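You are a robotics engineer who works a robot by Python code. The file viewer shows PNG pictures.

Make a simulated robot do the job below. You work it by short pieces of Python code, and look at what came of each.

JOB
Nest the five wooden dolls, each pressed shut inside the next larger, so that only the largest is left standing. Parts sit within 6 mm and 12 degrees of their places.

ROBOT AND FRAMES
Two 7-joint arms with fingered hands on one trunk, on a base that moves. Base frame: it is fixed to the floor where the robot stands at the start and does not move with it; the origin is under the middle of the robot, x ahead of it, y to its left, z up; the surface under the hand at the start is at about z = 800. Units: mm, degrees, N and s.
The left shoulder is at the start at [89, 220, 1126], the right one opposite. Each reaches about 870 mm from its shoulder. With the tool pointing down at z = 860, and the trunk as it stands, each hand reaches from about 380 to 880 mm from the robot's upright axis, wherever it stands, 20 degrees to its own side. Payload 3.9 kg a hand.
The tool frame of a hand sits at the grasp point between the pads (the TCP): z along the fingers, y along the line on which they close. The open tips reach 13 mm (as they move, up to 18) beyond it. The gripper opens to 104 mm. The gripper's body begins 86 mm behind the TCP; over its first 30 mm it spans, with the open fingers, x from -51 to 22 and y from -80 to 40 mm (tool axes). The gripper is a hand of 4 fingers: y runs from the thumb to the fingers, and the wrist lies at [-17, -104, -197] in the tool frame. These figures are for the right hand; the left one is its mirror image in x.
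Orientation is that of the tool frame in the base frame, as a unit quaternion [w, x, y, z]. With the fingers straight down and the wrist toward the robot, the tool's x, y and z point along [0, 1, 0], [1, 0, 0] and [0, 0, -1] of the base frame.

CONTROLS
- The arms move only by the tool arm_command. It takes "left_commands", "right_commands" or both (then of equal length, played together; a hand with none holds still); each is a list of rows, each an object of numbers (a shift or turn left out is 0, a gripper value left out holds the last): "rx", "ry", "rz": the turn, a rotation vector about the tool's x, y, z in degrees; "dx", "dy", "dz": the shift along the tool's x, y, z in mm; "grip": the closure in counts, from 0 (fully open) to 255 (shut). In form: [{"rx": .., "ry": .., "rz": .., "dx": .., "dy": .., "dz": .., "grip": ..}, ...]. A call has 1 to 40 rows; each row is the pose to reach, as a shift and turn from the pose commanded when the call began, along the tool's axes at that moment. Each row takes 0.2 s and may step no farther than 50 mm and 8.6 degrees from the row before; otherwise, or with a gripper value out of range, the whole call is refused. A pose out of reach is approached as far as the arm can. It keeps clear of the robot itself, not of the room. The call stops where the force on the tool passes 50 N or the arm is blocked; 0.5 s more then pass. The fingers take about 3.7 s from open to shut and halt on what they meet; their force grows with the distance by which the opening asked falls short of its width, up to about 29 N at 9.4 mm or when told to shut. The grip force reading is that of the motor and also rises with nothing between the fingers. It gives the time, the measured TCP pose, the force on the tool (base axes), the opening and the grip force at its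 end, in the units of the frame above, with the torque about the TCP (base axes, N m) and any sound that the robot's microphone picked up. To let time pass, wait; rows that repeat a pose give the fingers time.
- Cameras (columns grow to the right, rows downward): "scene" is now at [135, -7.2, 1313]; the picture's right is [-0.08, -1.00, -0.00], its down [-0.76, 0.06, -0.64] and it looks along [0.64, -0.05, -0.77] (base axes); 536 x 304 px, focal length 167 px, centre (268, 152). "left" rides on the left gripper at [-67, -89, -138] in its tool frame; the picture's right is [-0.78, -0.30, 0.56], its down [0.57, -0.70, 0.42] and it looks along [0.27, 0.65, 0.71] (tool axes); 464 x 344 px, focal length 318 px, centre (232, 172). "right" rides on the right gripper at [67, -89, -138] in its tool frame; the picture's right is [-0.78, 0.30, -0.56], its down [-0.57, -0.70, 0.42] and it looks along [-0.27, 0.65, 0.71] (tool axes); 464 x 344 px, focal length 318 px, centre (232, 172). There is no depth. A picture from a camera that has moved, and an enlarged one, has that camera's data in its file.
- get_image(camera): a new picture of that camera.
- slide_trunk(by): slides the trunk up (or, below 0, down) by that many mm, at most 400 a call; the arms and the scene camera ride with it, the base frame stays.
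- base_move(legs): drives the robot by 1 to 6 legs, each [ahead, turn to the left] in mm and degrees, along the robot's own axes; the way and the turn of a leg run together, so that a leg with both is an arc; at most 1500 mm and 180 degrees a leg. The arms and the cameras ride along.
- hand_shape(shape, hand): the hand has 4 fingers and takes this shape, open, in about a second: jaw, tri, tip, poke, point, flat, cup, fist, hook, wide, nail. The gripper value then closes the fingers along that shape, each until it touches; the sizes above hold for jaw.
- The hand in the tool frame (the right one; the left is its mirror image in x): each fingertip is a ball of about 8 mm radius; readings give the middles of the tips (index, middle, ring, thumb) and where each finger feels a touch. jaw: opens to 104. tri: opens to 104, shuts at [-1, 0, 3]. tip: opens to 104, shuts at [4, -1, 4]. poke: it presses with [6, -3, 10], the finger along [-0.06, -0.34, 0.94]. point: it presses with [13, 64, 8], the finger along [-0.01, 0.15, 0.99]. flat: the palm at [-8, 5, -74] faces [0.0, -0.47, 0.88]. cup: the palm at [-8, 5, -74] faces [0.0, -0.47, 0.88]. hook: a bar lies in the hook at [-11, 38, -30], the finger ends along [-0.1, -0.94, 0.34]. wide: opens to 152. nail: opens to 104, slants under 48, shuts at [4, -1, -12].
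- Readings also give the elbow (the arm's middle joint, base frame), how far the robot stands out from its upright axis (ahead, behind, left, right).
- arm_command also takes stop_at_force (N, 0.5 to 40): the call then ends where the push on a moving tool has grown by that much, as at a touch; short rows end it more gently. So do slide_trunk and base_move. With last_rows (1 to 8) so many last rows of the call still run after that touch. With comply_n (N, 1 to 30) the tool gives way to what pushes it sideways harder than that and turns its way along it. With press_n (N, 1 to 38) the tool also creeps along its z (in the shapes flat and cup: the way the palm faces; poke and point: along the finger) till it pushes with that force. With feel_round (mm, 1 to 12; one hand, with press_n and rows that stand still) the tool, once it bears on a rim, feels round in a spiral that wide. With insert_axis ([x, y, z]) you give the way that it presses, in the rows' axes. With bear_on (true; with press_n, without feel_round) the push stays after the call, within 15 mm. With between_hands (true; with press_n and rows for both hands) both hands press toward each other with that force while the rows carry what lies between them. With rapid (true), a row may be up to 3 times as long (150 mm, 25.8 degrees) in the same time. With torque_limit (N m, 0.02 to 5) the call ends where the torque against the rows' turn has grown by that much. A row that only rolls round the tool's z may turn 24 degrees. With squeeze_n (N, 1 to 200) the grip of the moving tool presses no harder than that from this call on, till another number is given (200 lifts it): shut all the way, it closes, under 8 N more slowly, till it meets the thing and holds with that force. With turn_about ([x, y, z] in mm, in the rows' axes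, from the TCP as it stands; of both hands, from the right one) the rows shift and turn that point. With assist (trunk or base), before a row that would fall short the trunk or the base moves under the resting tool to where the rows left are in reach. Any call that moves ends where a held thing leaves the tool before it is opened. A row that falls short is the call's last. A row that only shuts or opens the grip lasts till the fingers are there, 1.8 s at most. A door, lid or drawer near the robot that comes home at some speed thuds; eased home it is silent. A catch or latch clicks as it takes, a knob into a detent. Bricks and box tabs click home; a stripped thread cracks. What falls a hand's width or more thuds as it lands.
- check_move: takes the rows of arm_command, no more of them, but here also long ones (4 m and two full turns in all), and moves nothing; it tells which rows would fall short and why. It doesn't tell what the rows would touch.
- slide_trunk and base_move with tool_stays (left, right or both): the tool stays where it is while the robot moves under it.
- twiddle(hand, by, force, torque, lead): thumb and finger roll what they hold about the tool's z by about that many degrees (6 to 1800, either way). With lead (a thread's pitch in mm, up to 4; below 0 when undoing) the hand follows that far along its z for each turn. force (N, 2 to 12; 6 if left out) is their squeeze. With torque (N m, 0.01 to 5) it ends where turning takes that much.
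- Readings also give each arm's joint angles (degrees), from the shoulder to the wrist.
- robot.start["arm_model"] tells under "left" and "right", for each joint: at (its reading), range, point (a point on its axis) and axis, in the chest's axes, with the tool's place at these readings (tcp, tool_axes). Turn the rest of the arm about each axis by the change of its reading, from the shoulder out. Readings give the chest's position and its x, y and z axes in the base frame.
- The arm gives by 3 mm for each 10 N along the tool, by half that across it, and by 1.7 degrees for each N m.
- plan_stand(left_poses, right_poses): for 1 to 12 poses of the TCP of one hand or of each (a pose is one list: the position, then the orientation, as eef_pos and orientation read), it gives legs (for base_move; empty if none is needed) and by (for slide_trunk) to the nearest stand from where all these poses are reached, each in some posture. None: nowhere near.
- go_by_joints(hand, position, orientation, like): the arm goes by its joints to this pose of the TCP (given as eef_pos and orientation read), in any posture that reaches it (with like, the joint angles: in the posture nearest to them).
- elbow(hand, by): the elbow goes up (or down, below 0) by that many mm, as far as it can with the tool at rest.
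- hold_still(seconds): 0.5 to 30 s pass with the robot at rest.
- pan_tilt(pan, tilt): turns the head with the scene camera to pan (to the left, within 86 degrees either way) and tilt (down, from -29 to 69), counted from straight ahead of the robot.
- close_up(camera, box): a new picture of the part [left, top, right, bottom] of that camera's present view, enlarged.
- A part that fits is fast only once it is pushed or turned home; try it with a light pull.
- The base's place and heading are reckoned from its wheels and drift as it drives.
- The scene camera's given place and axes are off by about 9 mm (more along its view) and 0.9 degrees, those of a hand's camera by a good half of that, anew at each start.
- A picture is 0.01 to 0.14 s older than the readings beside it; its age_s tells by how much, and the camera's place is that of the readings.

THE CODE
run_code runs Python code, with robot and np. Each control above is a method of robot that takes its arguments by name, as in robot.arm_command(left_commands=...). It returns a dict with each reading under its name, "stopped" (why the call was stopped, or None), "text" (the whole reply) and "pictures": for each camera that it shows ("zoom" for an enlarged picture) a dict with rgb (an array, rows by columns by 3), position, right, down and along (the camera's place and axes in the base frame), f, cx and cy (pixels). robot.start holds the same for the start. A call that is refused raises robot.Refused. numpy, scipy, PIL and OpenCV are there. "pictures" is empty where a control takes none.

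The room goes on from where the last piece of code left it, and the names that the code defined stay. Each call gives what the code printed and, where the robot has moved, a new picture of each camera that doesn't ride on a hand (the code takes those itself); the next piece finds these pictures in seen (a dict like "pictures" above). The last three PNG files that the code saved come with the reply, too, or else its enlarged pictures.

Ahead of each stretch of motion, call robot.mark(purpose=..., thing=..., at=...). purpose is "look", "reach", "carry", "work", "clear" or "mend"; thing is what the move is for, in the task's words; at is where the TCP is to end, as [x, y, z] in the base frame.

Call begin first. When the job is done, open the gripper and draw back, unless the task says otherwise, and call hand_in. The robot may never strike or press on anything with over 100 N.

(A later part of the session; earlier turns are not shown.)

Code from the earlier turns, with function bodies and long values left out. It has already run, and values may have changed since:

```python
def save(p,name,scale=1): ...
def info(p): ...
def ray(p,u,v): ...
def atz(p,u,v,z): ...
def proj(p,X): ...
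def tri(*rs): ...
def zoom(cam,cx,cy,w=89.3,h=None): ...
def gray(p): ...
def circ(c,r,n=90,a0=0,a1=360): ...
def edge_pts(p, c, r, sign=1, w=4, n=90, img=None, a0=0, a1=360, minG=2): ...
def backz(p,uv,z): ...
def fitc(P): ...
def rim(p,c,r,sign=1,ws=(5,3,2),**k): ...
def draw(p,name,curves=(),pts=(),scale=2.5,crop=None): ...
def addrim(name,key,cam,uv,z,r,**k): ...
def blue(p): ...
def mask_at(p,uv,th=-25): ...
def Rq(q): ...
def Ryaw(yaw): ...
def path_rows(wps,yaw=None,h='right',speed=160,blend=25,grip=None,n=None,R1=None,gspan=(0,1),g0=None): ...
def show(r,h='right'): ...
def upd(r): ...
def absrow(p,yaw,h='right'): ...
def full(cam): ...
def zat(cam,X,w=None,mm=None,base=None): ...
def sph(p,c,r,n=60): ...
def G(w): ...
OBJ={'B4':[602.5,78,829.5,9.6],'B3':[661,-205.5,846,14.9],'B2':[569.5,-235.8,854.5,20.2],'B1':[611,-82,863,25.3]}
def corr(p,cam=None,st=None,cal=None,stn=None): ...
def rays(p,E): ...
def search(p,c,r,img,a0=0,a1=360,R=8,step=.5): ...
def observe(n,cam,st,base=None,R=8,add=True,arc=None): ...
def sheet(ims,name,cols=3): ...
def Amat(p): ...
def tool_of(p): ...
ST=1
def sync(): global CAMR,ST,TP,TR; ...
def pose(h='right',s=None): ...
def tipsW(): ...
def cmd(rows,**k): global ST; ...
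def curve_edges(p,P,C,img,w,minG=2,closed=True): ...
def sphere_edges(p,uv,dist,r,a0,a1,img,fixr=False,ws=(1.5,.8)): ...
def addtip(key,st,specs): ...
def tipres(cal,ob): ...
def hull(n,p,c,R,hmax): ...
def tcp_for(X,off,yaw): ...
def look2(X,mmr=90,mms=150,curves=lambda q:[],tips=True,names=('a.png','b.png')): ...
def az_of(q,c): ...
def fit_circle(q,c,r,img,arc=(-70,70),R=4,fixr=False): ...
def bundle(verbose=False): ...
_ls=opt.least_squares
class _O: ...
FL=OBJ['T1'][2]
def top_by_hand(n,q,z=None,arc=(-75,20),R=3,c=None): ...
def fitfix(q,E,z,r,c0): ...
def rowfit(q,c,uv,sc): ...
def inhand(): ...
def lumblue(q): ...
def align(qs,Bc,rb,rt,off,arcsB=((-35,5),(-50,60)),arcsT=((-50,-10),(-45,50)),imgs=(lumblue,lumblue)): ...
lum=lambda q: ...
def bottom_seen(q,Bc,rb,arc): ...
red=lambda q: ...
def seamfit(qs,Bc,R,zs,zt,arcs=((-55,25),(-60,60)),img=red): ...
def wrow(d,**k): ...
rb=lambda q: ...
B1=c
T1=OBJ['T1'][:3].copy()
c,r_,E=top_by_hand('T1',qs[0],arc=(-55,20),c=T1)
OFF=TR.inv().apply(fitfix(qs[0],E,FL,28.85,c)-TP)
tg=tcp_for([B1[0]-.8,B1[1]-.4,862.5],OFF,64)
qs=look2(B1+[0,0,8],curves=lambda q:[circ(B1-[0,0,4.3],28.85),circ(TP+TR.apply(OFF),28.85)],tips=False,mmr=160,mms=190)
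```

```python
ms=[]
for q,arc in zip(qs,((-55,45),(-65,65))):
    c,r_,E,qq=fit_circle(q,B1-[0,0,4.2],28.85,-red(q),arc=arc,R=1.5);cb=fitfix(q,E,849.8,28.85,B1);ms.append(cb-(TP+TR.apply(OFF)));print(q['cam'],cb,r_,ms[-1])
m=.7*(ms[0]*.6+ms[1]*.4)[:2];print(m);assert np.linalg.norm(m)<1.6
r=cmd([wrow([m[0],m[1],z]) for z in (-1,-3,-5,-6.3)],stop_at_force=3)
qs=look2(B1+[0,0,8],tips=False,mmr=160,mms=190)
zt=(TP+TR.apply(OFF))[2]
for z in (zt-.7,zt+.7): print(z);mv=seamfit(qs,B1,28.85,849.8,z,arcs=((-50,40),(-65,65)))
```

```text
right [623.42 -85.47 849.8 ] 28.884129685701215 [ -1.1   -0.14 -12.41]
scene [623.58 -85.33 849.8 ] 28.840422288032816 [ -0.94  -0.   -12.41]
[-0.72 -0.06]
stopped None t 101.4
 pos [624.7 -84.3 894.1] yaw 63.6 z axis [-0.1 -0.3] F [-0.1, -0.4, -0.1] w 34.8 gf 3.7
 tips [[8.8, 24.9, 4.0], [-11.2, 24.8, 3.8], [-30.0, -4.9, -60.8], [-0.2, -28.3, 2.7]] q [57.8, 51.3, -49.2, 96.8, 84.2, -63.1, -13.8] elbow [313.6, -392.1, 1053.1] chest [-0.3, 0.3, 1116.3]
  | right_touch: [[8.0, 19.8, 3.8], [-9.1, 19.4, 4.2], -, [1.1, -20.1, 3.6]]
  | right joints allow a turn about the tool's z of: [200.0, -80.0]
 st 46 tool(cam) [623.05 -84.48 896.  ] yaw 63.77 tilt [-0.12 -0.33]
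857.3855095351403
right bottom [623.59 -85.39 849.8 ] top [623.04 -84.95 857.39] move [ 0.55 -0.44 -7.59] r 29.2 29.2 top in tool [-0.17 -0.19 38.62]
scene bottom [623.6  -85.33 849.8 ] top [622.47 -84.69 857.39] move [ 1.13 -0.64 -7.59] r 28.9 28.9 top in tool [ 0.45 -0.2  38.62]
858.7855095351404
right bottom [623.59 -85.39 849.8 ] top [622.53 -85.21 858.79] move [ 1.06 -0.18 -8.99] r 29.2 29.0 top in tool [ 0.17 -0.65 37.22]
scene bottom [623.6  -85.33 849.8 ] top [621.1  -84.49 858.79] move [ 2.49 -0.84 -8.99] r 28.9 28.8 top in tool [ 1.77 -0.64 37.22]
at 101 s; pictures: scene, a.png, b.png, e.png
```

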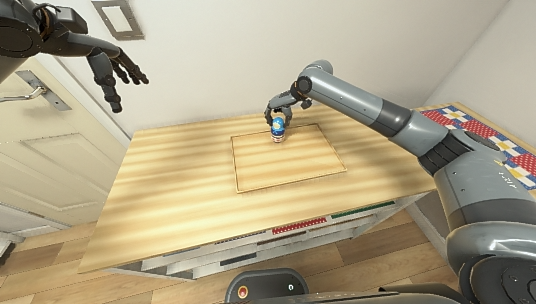

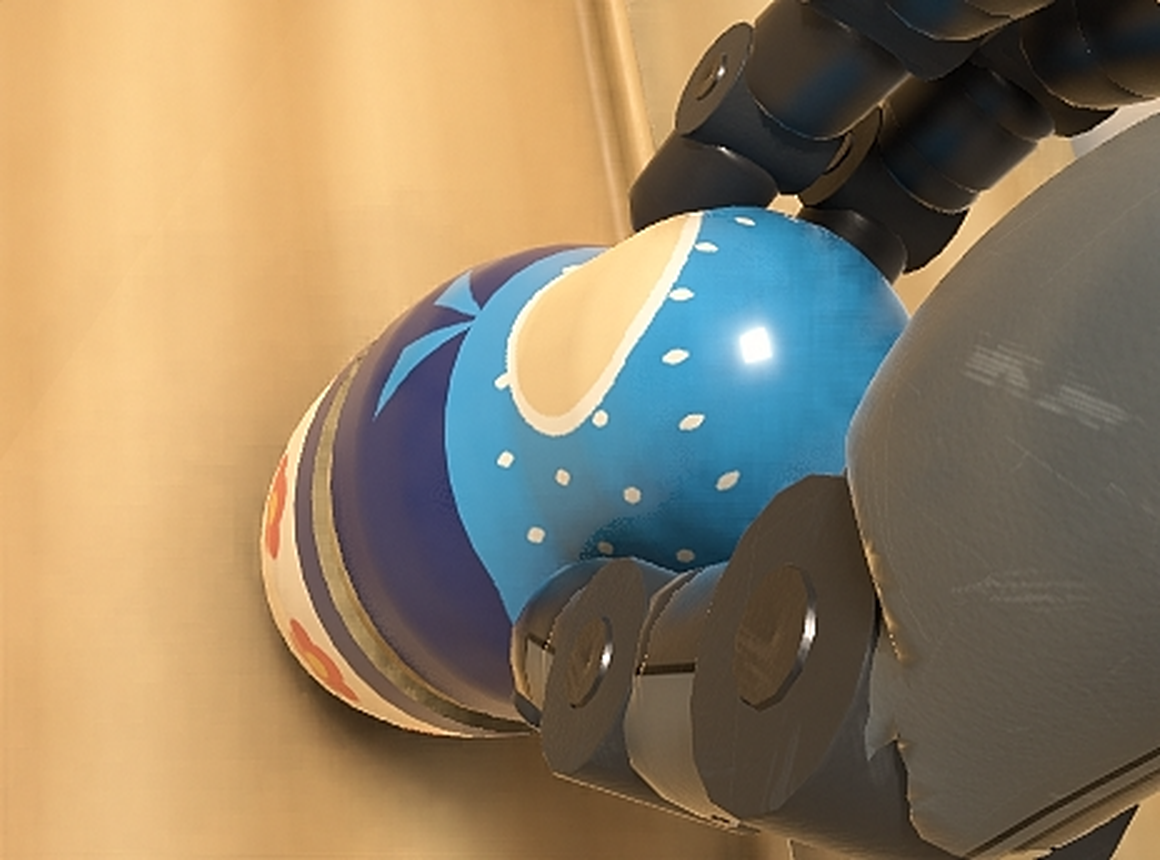

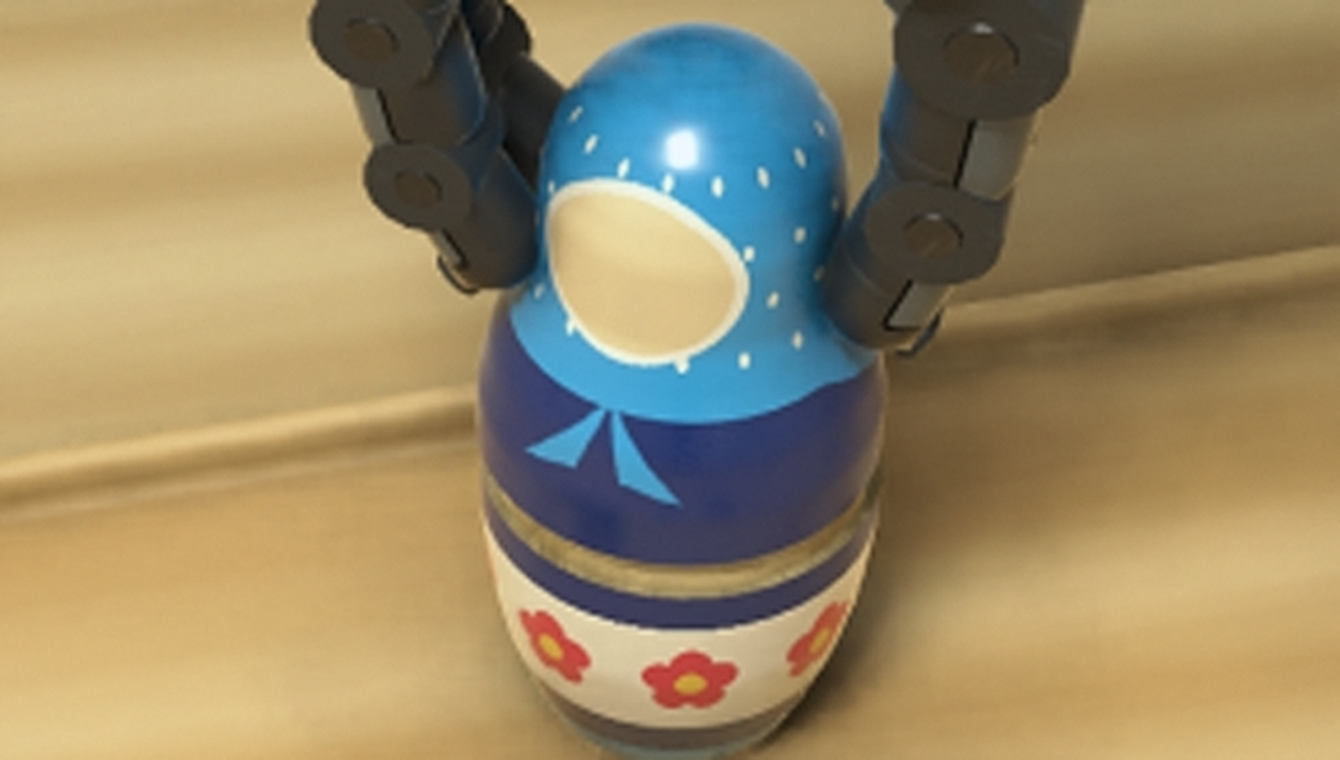

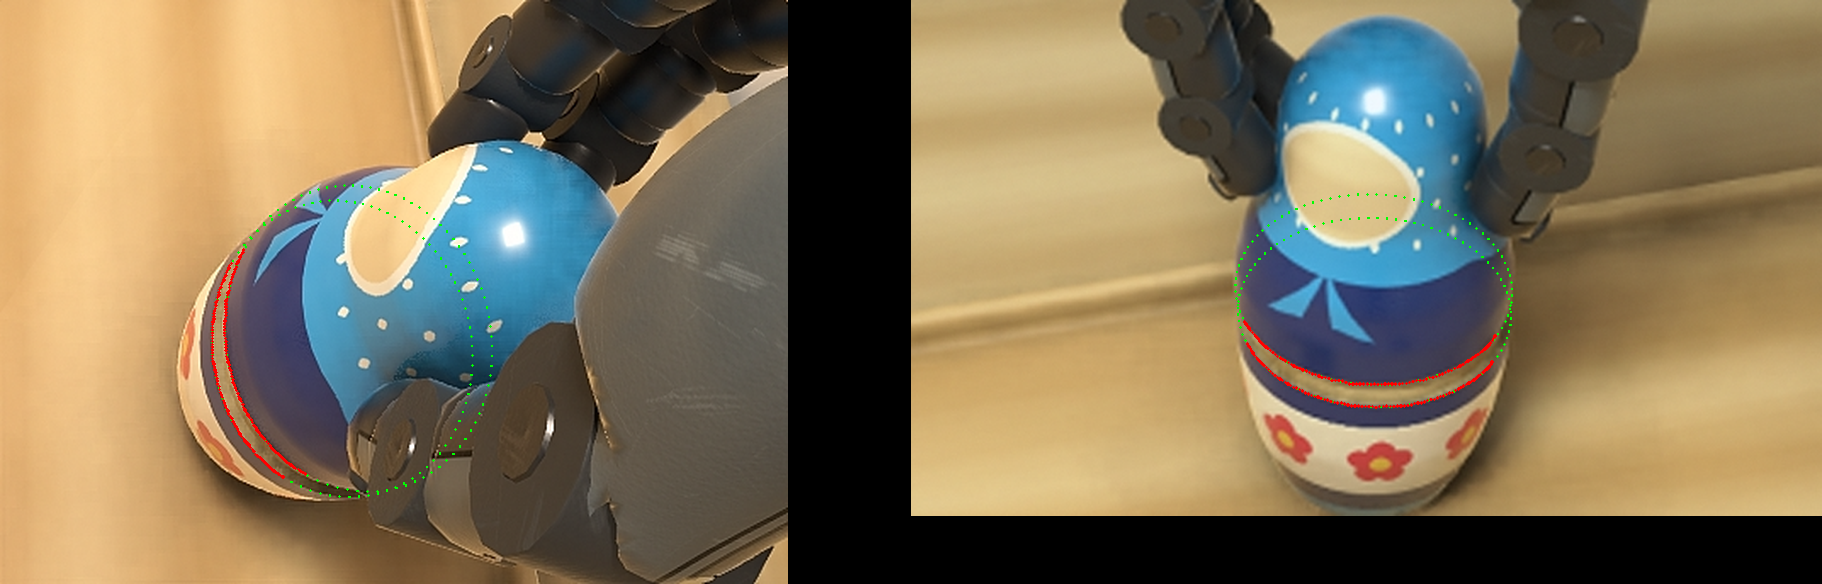

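```python
r=cmd([wrow([.1,-.35,z]) for z in (-1,-2.5,-4,-5.5,-6.6,-7.2)],stop_at_force=3)
qs=look2(B1+[0,0,8],tips=False,mmr=160,mms=190)
```

```text
stopped stopped in row 6 (right hand): the force on the tool changed by as much as was asked; the commanded pose now lies on the row's line, as far along as the tool got t 103.5
 pos [624.  -84.3 889.1] yaw 63.6 z axis [-0.1 -0.3] F [0.2, 0.3, 1.6] w 35.2 gf 4.8
 tips [[8.8, 24.9, 4.0], [-11.7, 23.9, 4.1], [-30.9, -5.1, -61.9], [-0.2, -28.3, 2.7]] q [57.2, 51.1, -49.4, 96.9, 83.7, -62.6, -13.9] elbow [308.7, -390.4, 1048.9] chest [-0.5, 0.3, 1116.3]
  | right_touch: [[8.6, 19.0, 4.5], [-9.2, 18.8, 4.4], -, [1.4, -21.3, 2.6]]
  | right joints allow a turn about the tool's z of: [200.0, -80.0]
  | stopped in row 6 (right hand): the force on the tool changed by as much as was asked; the commanded pose now lies on the row's line, as far along as the tool got
 st 47 tool(cam) [622.86 -83.59 889.08] yaw 63.66 tilt [-0.07 -0.22]
at 103 s; pictures: scene, a.png, b.png
```

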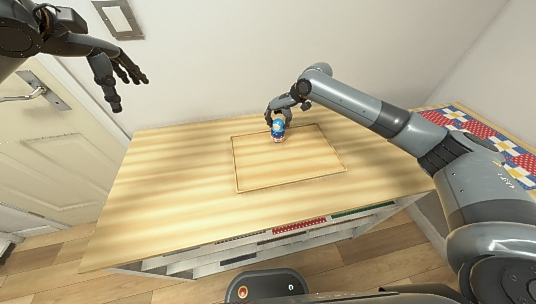

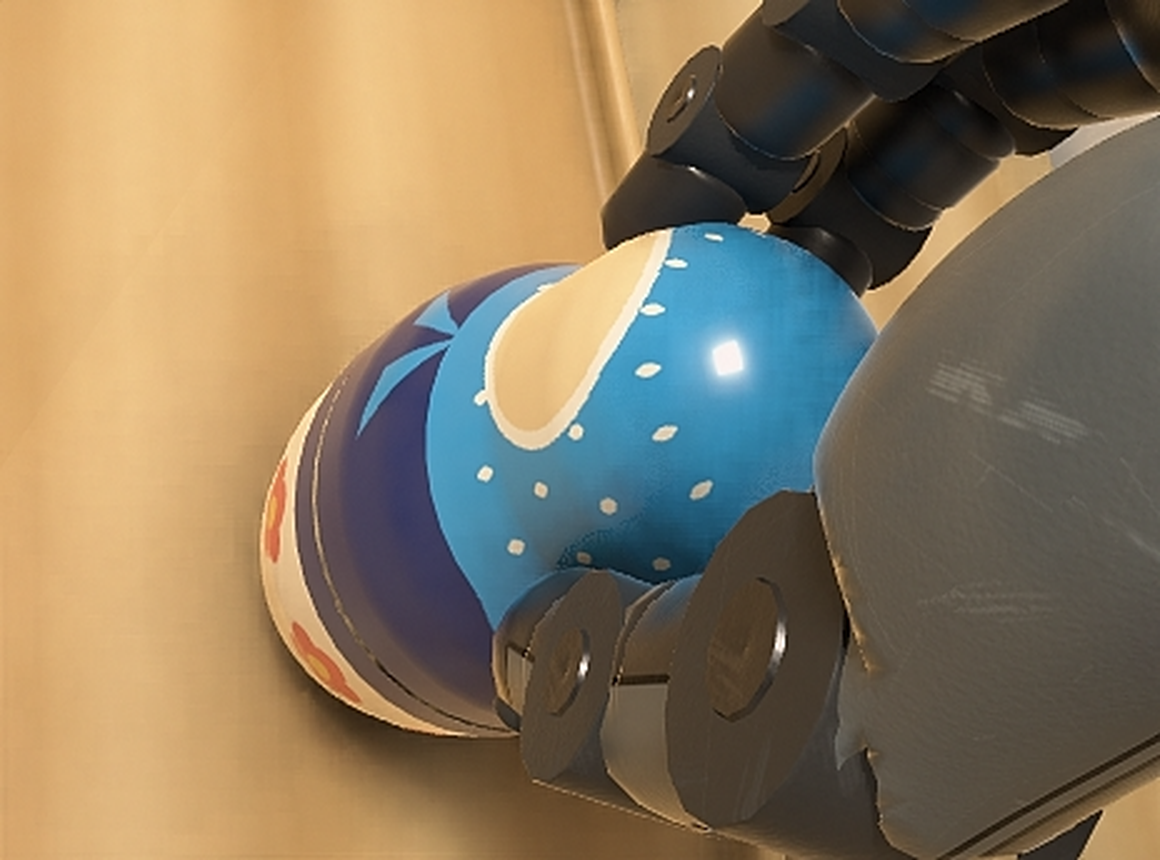

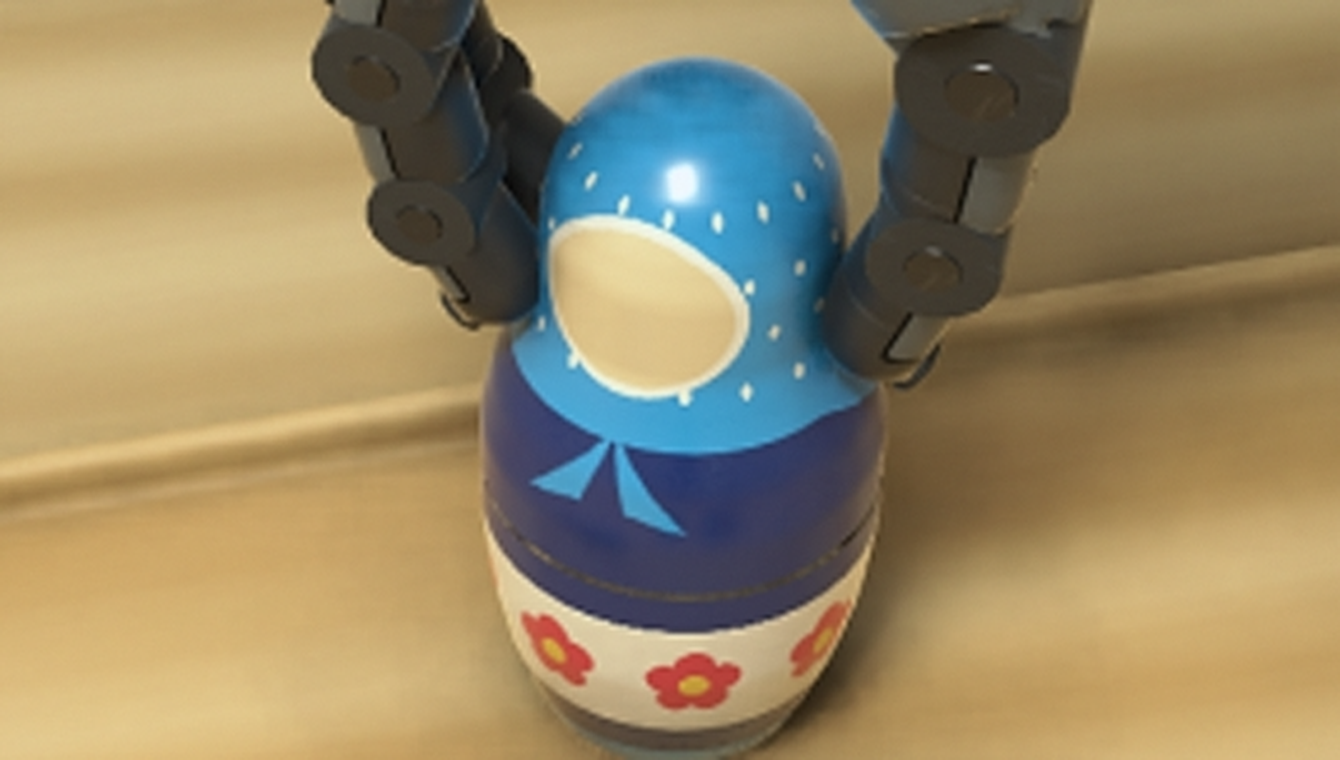

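```python
robot.mark(purpose='work',thing='largest doll',at=[623,-84,886])
r=cmd([dict(dz=1.5,grip=255)]+[dict(dz=z) for z in (3.5,5.5,7.5,9.5,11.5,13)],squeeze_n=13,stop_at_force=22)
qs=look2(B1+[0,0,8],tips=False,mmr=160,mms=190)
```

```text
stopped None t 105.1
 pos [624.1 -83.  884.1] yaw 63.5 z axis [ 0.7 -0. ] F [-0.5, -0.5, 16.6] w 34.6 gf 13.1
 tips [[8.9, 24.2, 4.0], [-11.7, 23.9, 4.1], [-30.1, -3.7, -63.4], [0.4, -26.6, 3.0]] q [56.6, 50.9, -49.4, 96.7, 83.1, -61.7, -14.4] elbow [307.1, -393.2, 1048.5] chest [-2.1, -0.1, 1114.0]
  | right_touch: [[7.5, 19.4, 4.7], [-8.6, 20.3, 7.0], -, [0.9, -21.7, 2.9]]
  | right joints allow a turn about the tool's z of: [200.0, -80.0]
  | heard: snap
 st 48 tool(cam) [623.   -83.45 886.2 ] yaw 63.88 tilt [ 0.61 -0.07]
at 105 s; pictures: scene, a.png, b.png
```

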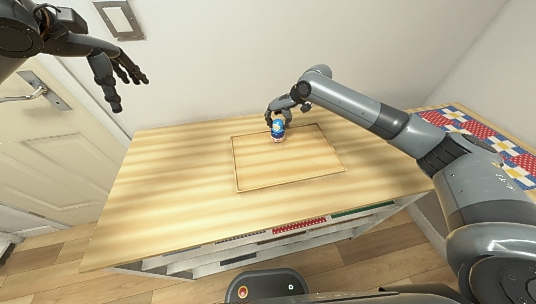

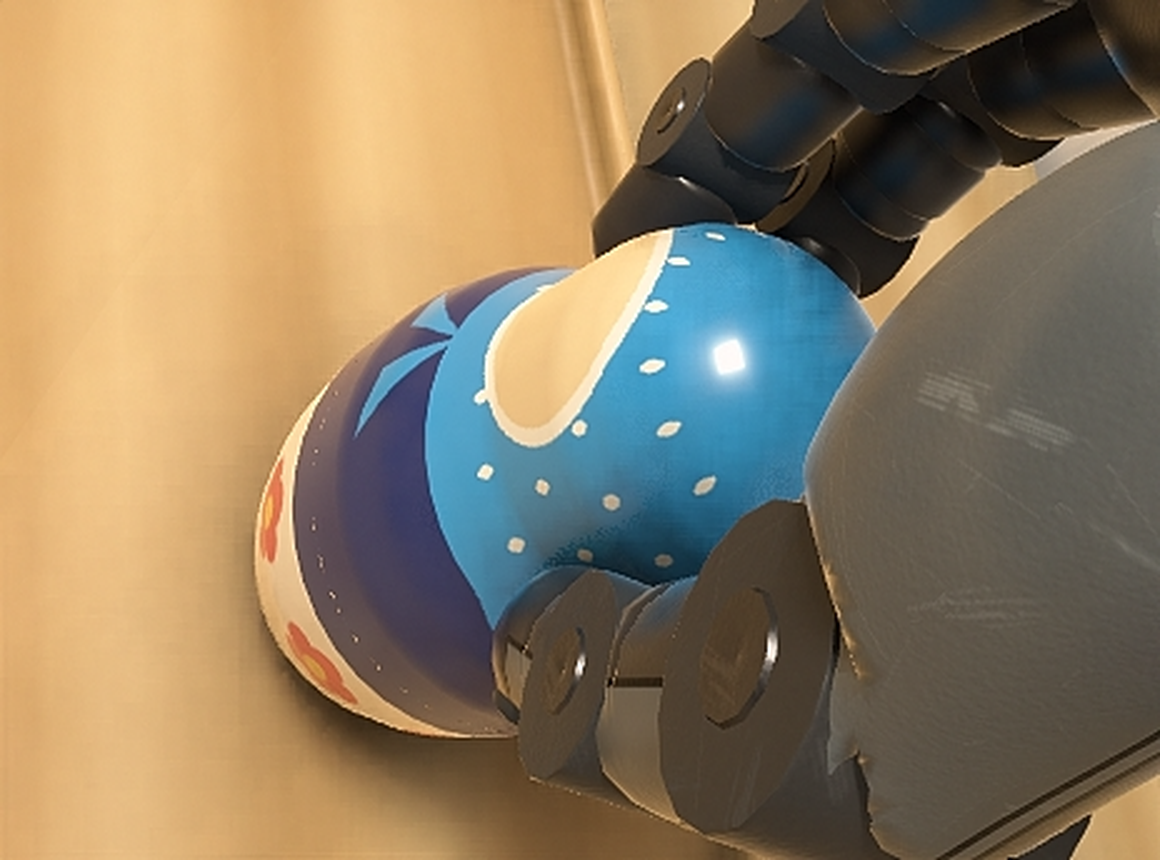

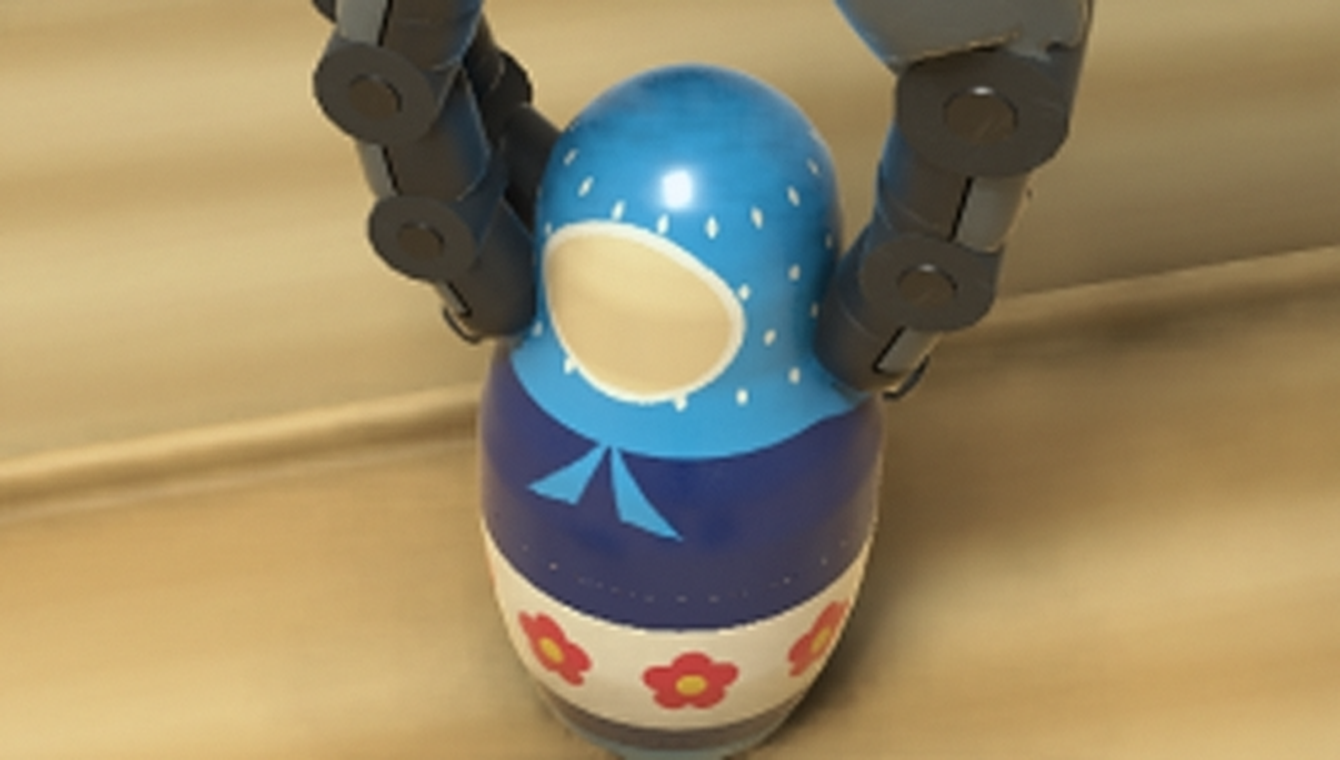

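```python
r=cmd([dict(dz=-8,grip=255),dict(dz=-13),dict(dz=-16),dict(dz=-17.5)],squeeze_n=6)
qs=look2(B1+[0,0,0],tips=False,mmr=160,mms=210)
```

```text
stopped None t 106.4
 pos [625.2 -84.5 891.7] yaw 63.8 z axis [-0.2 -0.2] F [0.1, 0.4, -0.5] w 34.6 gf 4.5
 tips [[9.8, 25.8, 3.7], [-11.7, 23.9, 4.1], [-29.9, -5.0, -63.4], [0.5, -28.1, 3.0]] q [57.3, 51.2, -49.0, 96.9, 83.9, -63.2, -13.9] elbow [311.4, -392.2, 1052.7] chest [1.0, 0.2, 1116.2]
  | right_touch: [[7.9, 20.0, 3.8], [-9.5, 18.8, 4.1], -, [1.2, -20.9, 3.6]]
  | right joints allow a turn about the tool's z of: [200.0, -80.0]
 st 49 tool(cam) [623.46 -85.46 891.96] yaw 63.74 tilt [-0.08 -0.35]
at 106 s; pictures: scene, a.png, b.png
```

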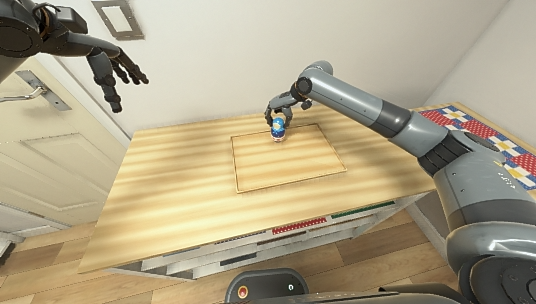

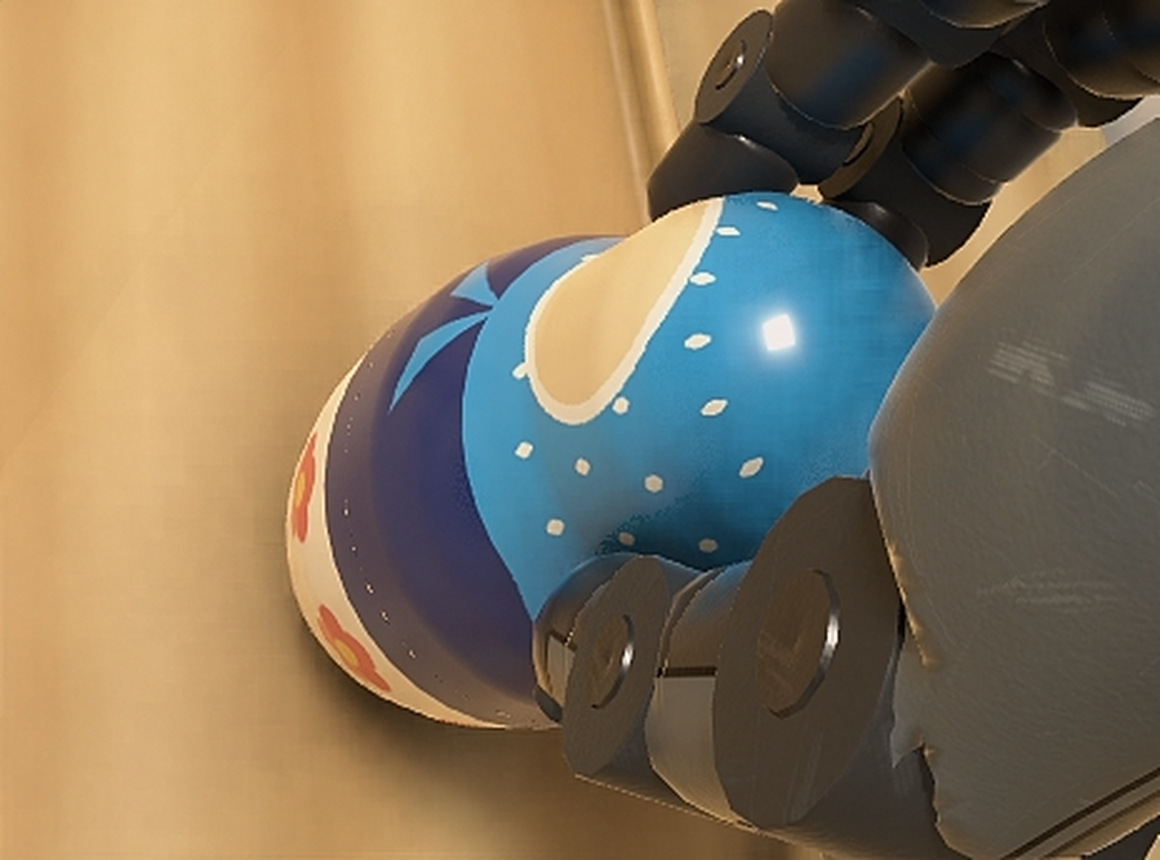

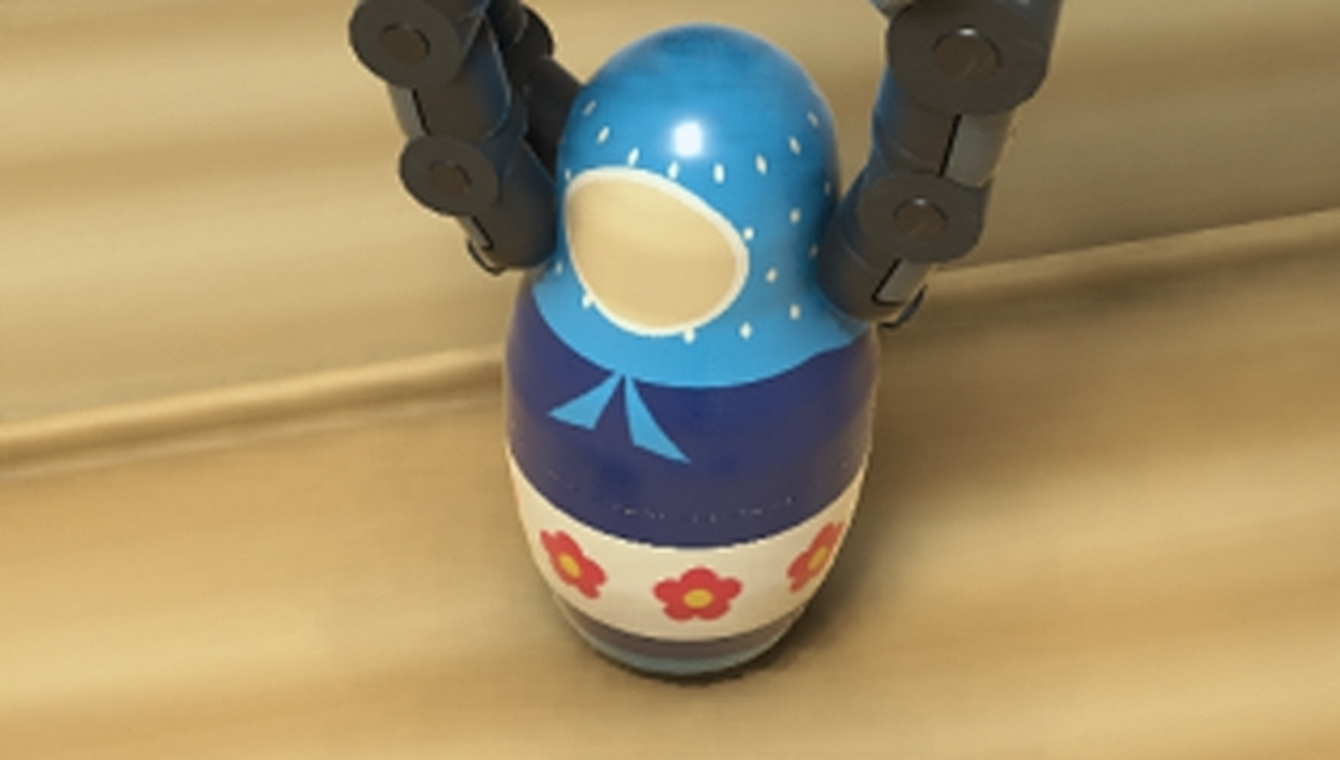

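```python
robot.mark(purpose='carry',thing='largest doll',at=[623,-85,887.5])
r=cmd([dict(dz=1.5),dict(dz=3.3),dict(dz=4.6),dict(dz=5.3)],stop_at_force=2.5)
assert TP[2]<889.8
robot.mark(purpose='clear',thing='largest doll',at=[540,-230,1020])
rows=[dict(grip=G(48)),dict(dz=-2,grip=G(58))]
back=path_rows([[TP[0],TP[1],965],[540,-230,1020]],yaw=45,speed=170,blend=35,grip=0)
r=cmd(rows+back)
p=zat('scene',B1+[0,0,3],mm=230);q=corr(p,'scene',ST)
draw(q,'a.png',curves=[circ([B1[0],B1[1],849.8],28.85),sph(q,[B1[0],B1[1],849.8+42],21)])
save(zoom('scene',285,155,160),'b.png',2)
```

```text
stopped None t 107.4
 pos [624.  -83.7 887.3] yaw 63.8 z axis [-0.2 -0.2] F [-0.3, -0.2, -0.7] w 35.3 gf 4.0
 tips [[9.8, 25.8, 3.7], [-10.9, 25.1, 4.1], [-29.7, -4.5, -62.1], [0.5, -28.1, 3.0]] q [57.0, 51.0, -49.2, 96.9, 83.5, -62.7, -13.9] elbow [313.6, -391.2, 1049.4] chest [1.0, 0.2, 1116.2]
  | right_touch: [[8.0, 19.2, 4.1], [-8.9, 18.5, 4.0], -, [1.1, -21.4, 2.8]]
  | right joints allow a turn about the tool's z of: [200.0, -80.0]
 st 50 tool(cam) [622.42 -83.02 887.71] yaw 63.75 tilt [-0.05 -0.34]
stopped None t 111.2
 pos [ 542.3 -231.5 1020.3] yaw 45.1 z axis [0.4 0.4] F [-1.0, 0.1, 0.6] w 95.2 gf 0.1
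 tips [[12.4, 57.1, 2.8], [-10.8, 59.4, 4.0], [-29.9, -7.3, -53.5], [-0.2, -60.0, 0.7]] q [44.8, 86.9, -27.0, 120.3, 99.5, -64.5, 0.8] elbow [181.4, -491.7, 1140.4] chest [-1.4, -0.8, 1113.9]
  | right joints allow a turn about the tool's z of: [190.0, -170.0]
 st 51 tool(cam) [ 541.73 -231.56 1020.27] yaw 45.26 tilt [0.24 0.33]
at 114 s; pictures: scene, a.png, b.png
```

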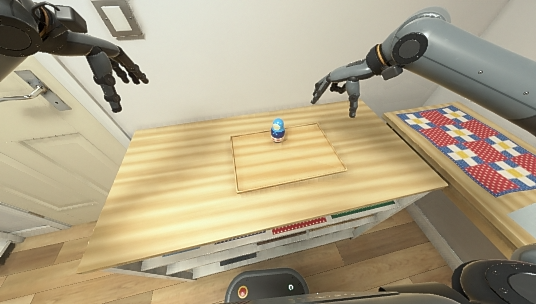

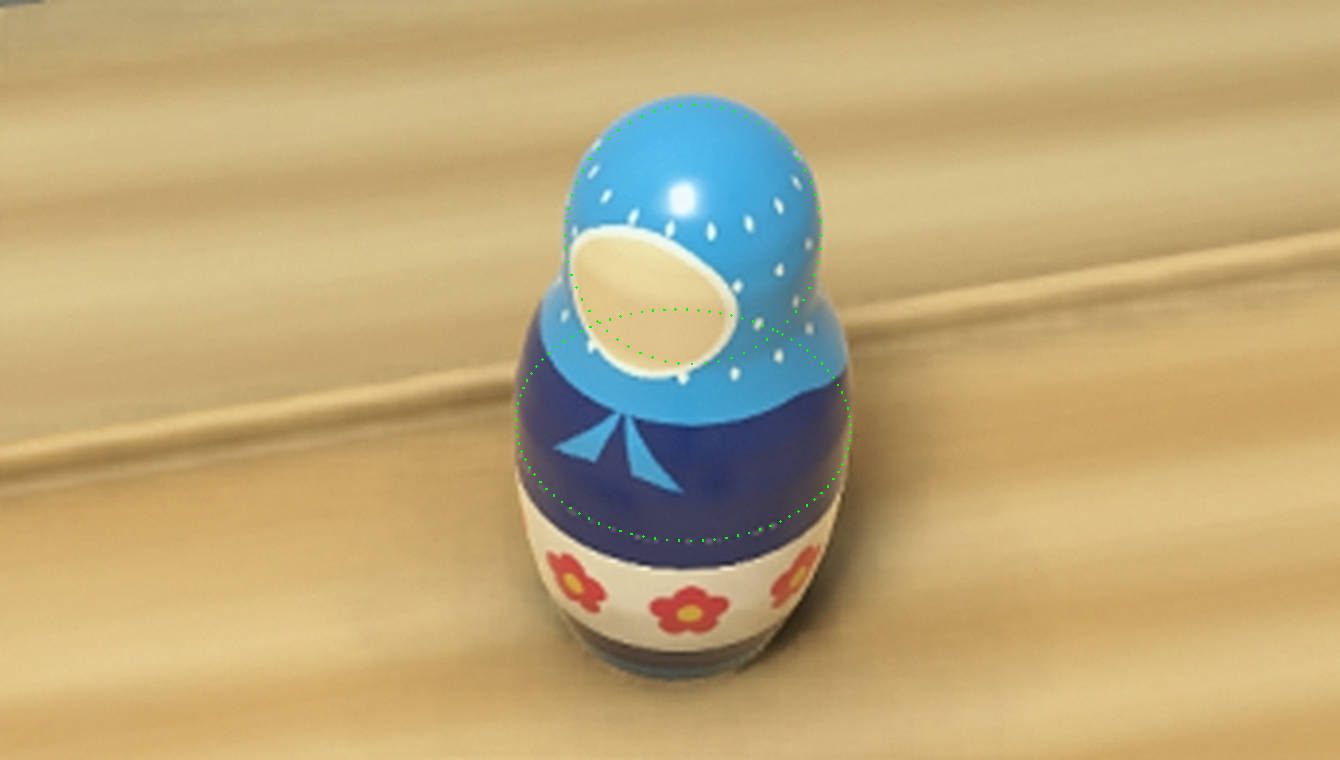

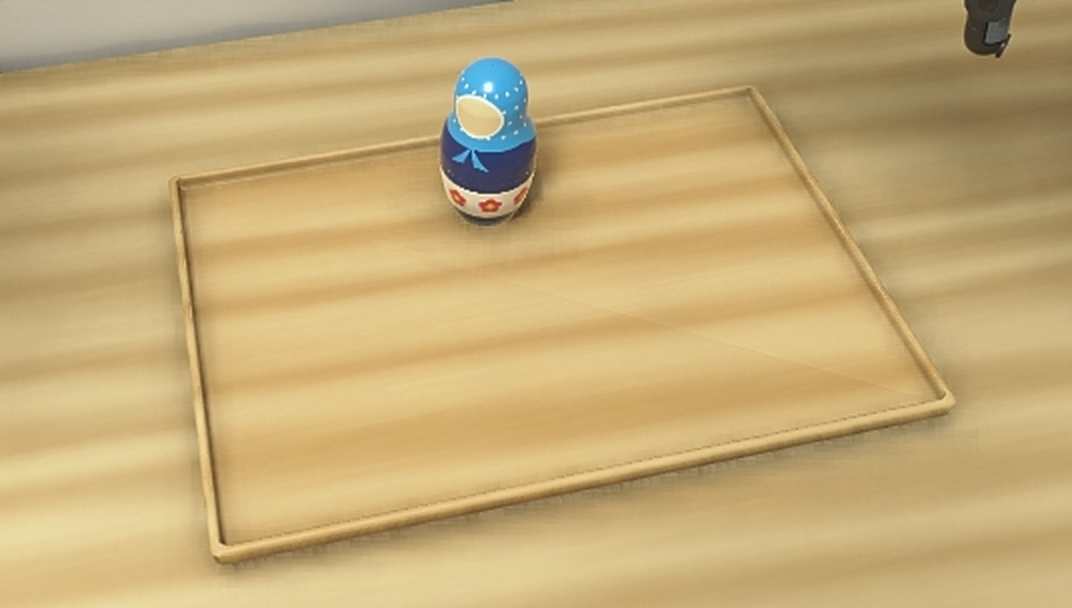

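Request:
hand_in()

```text
Handed in.
```

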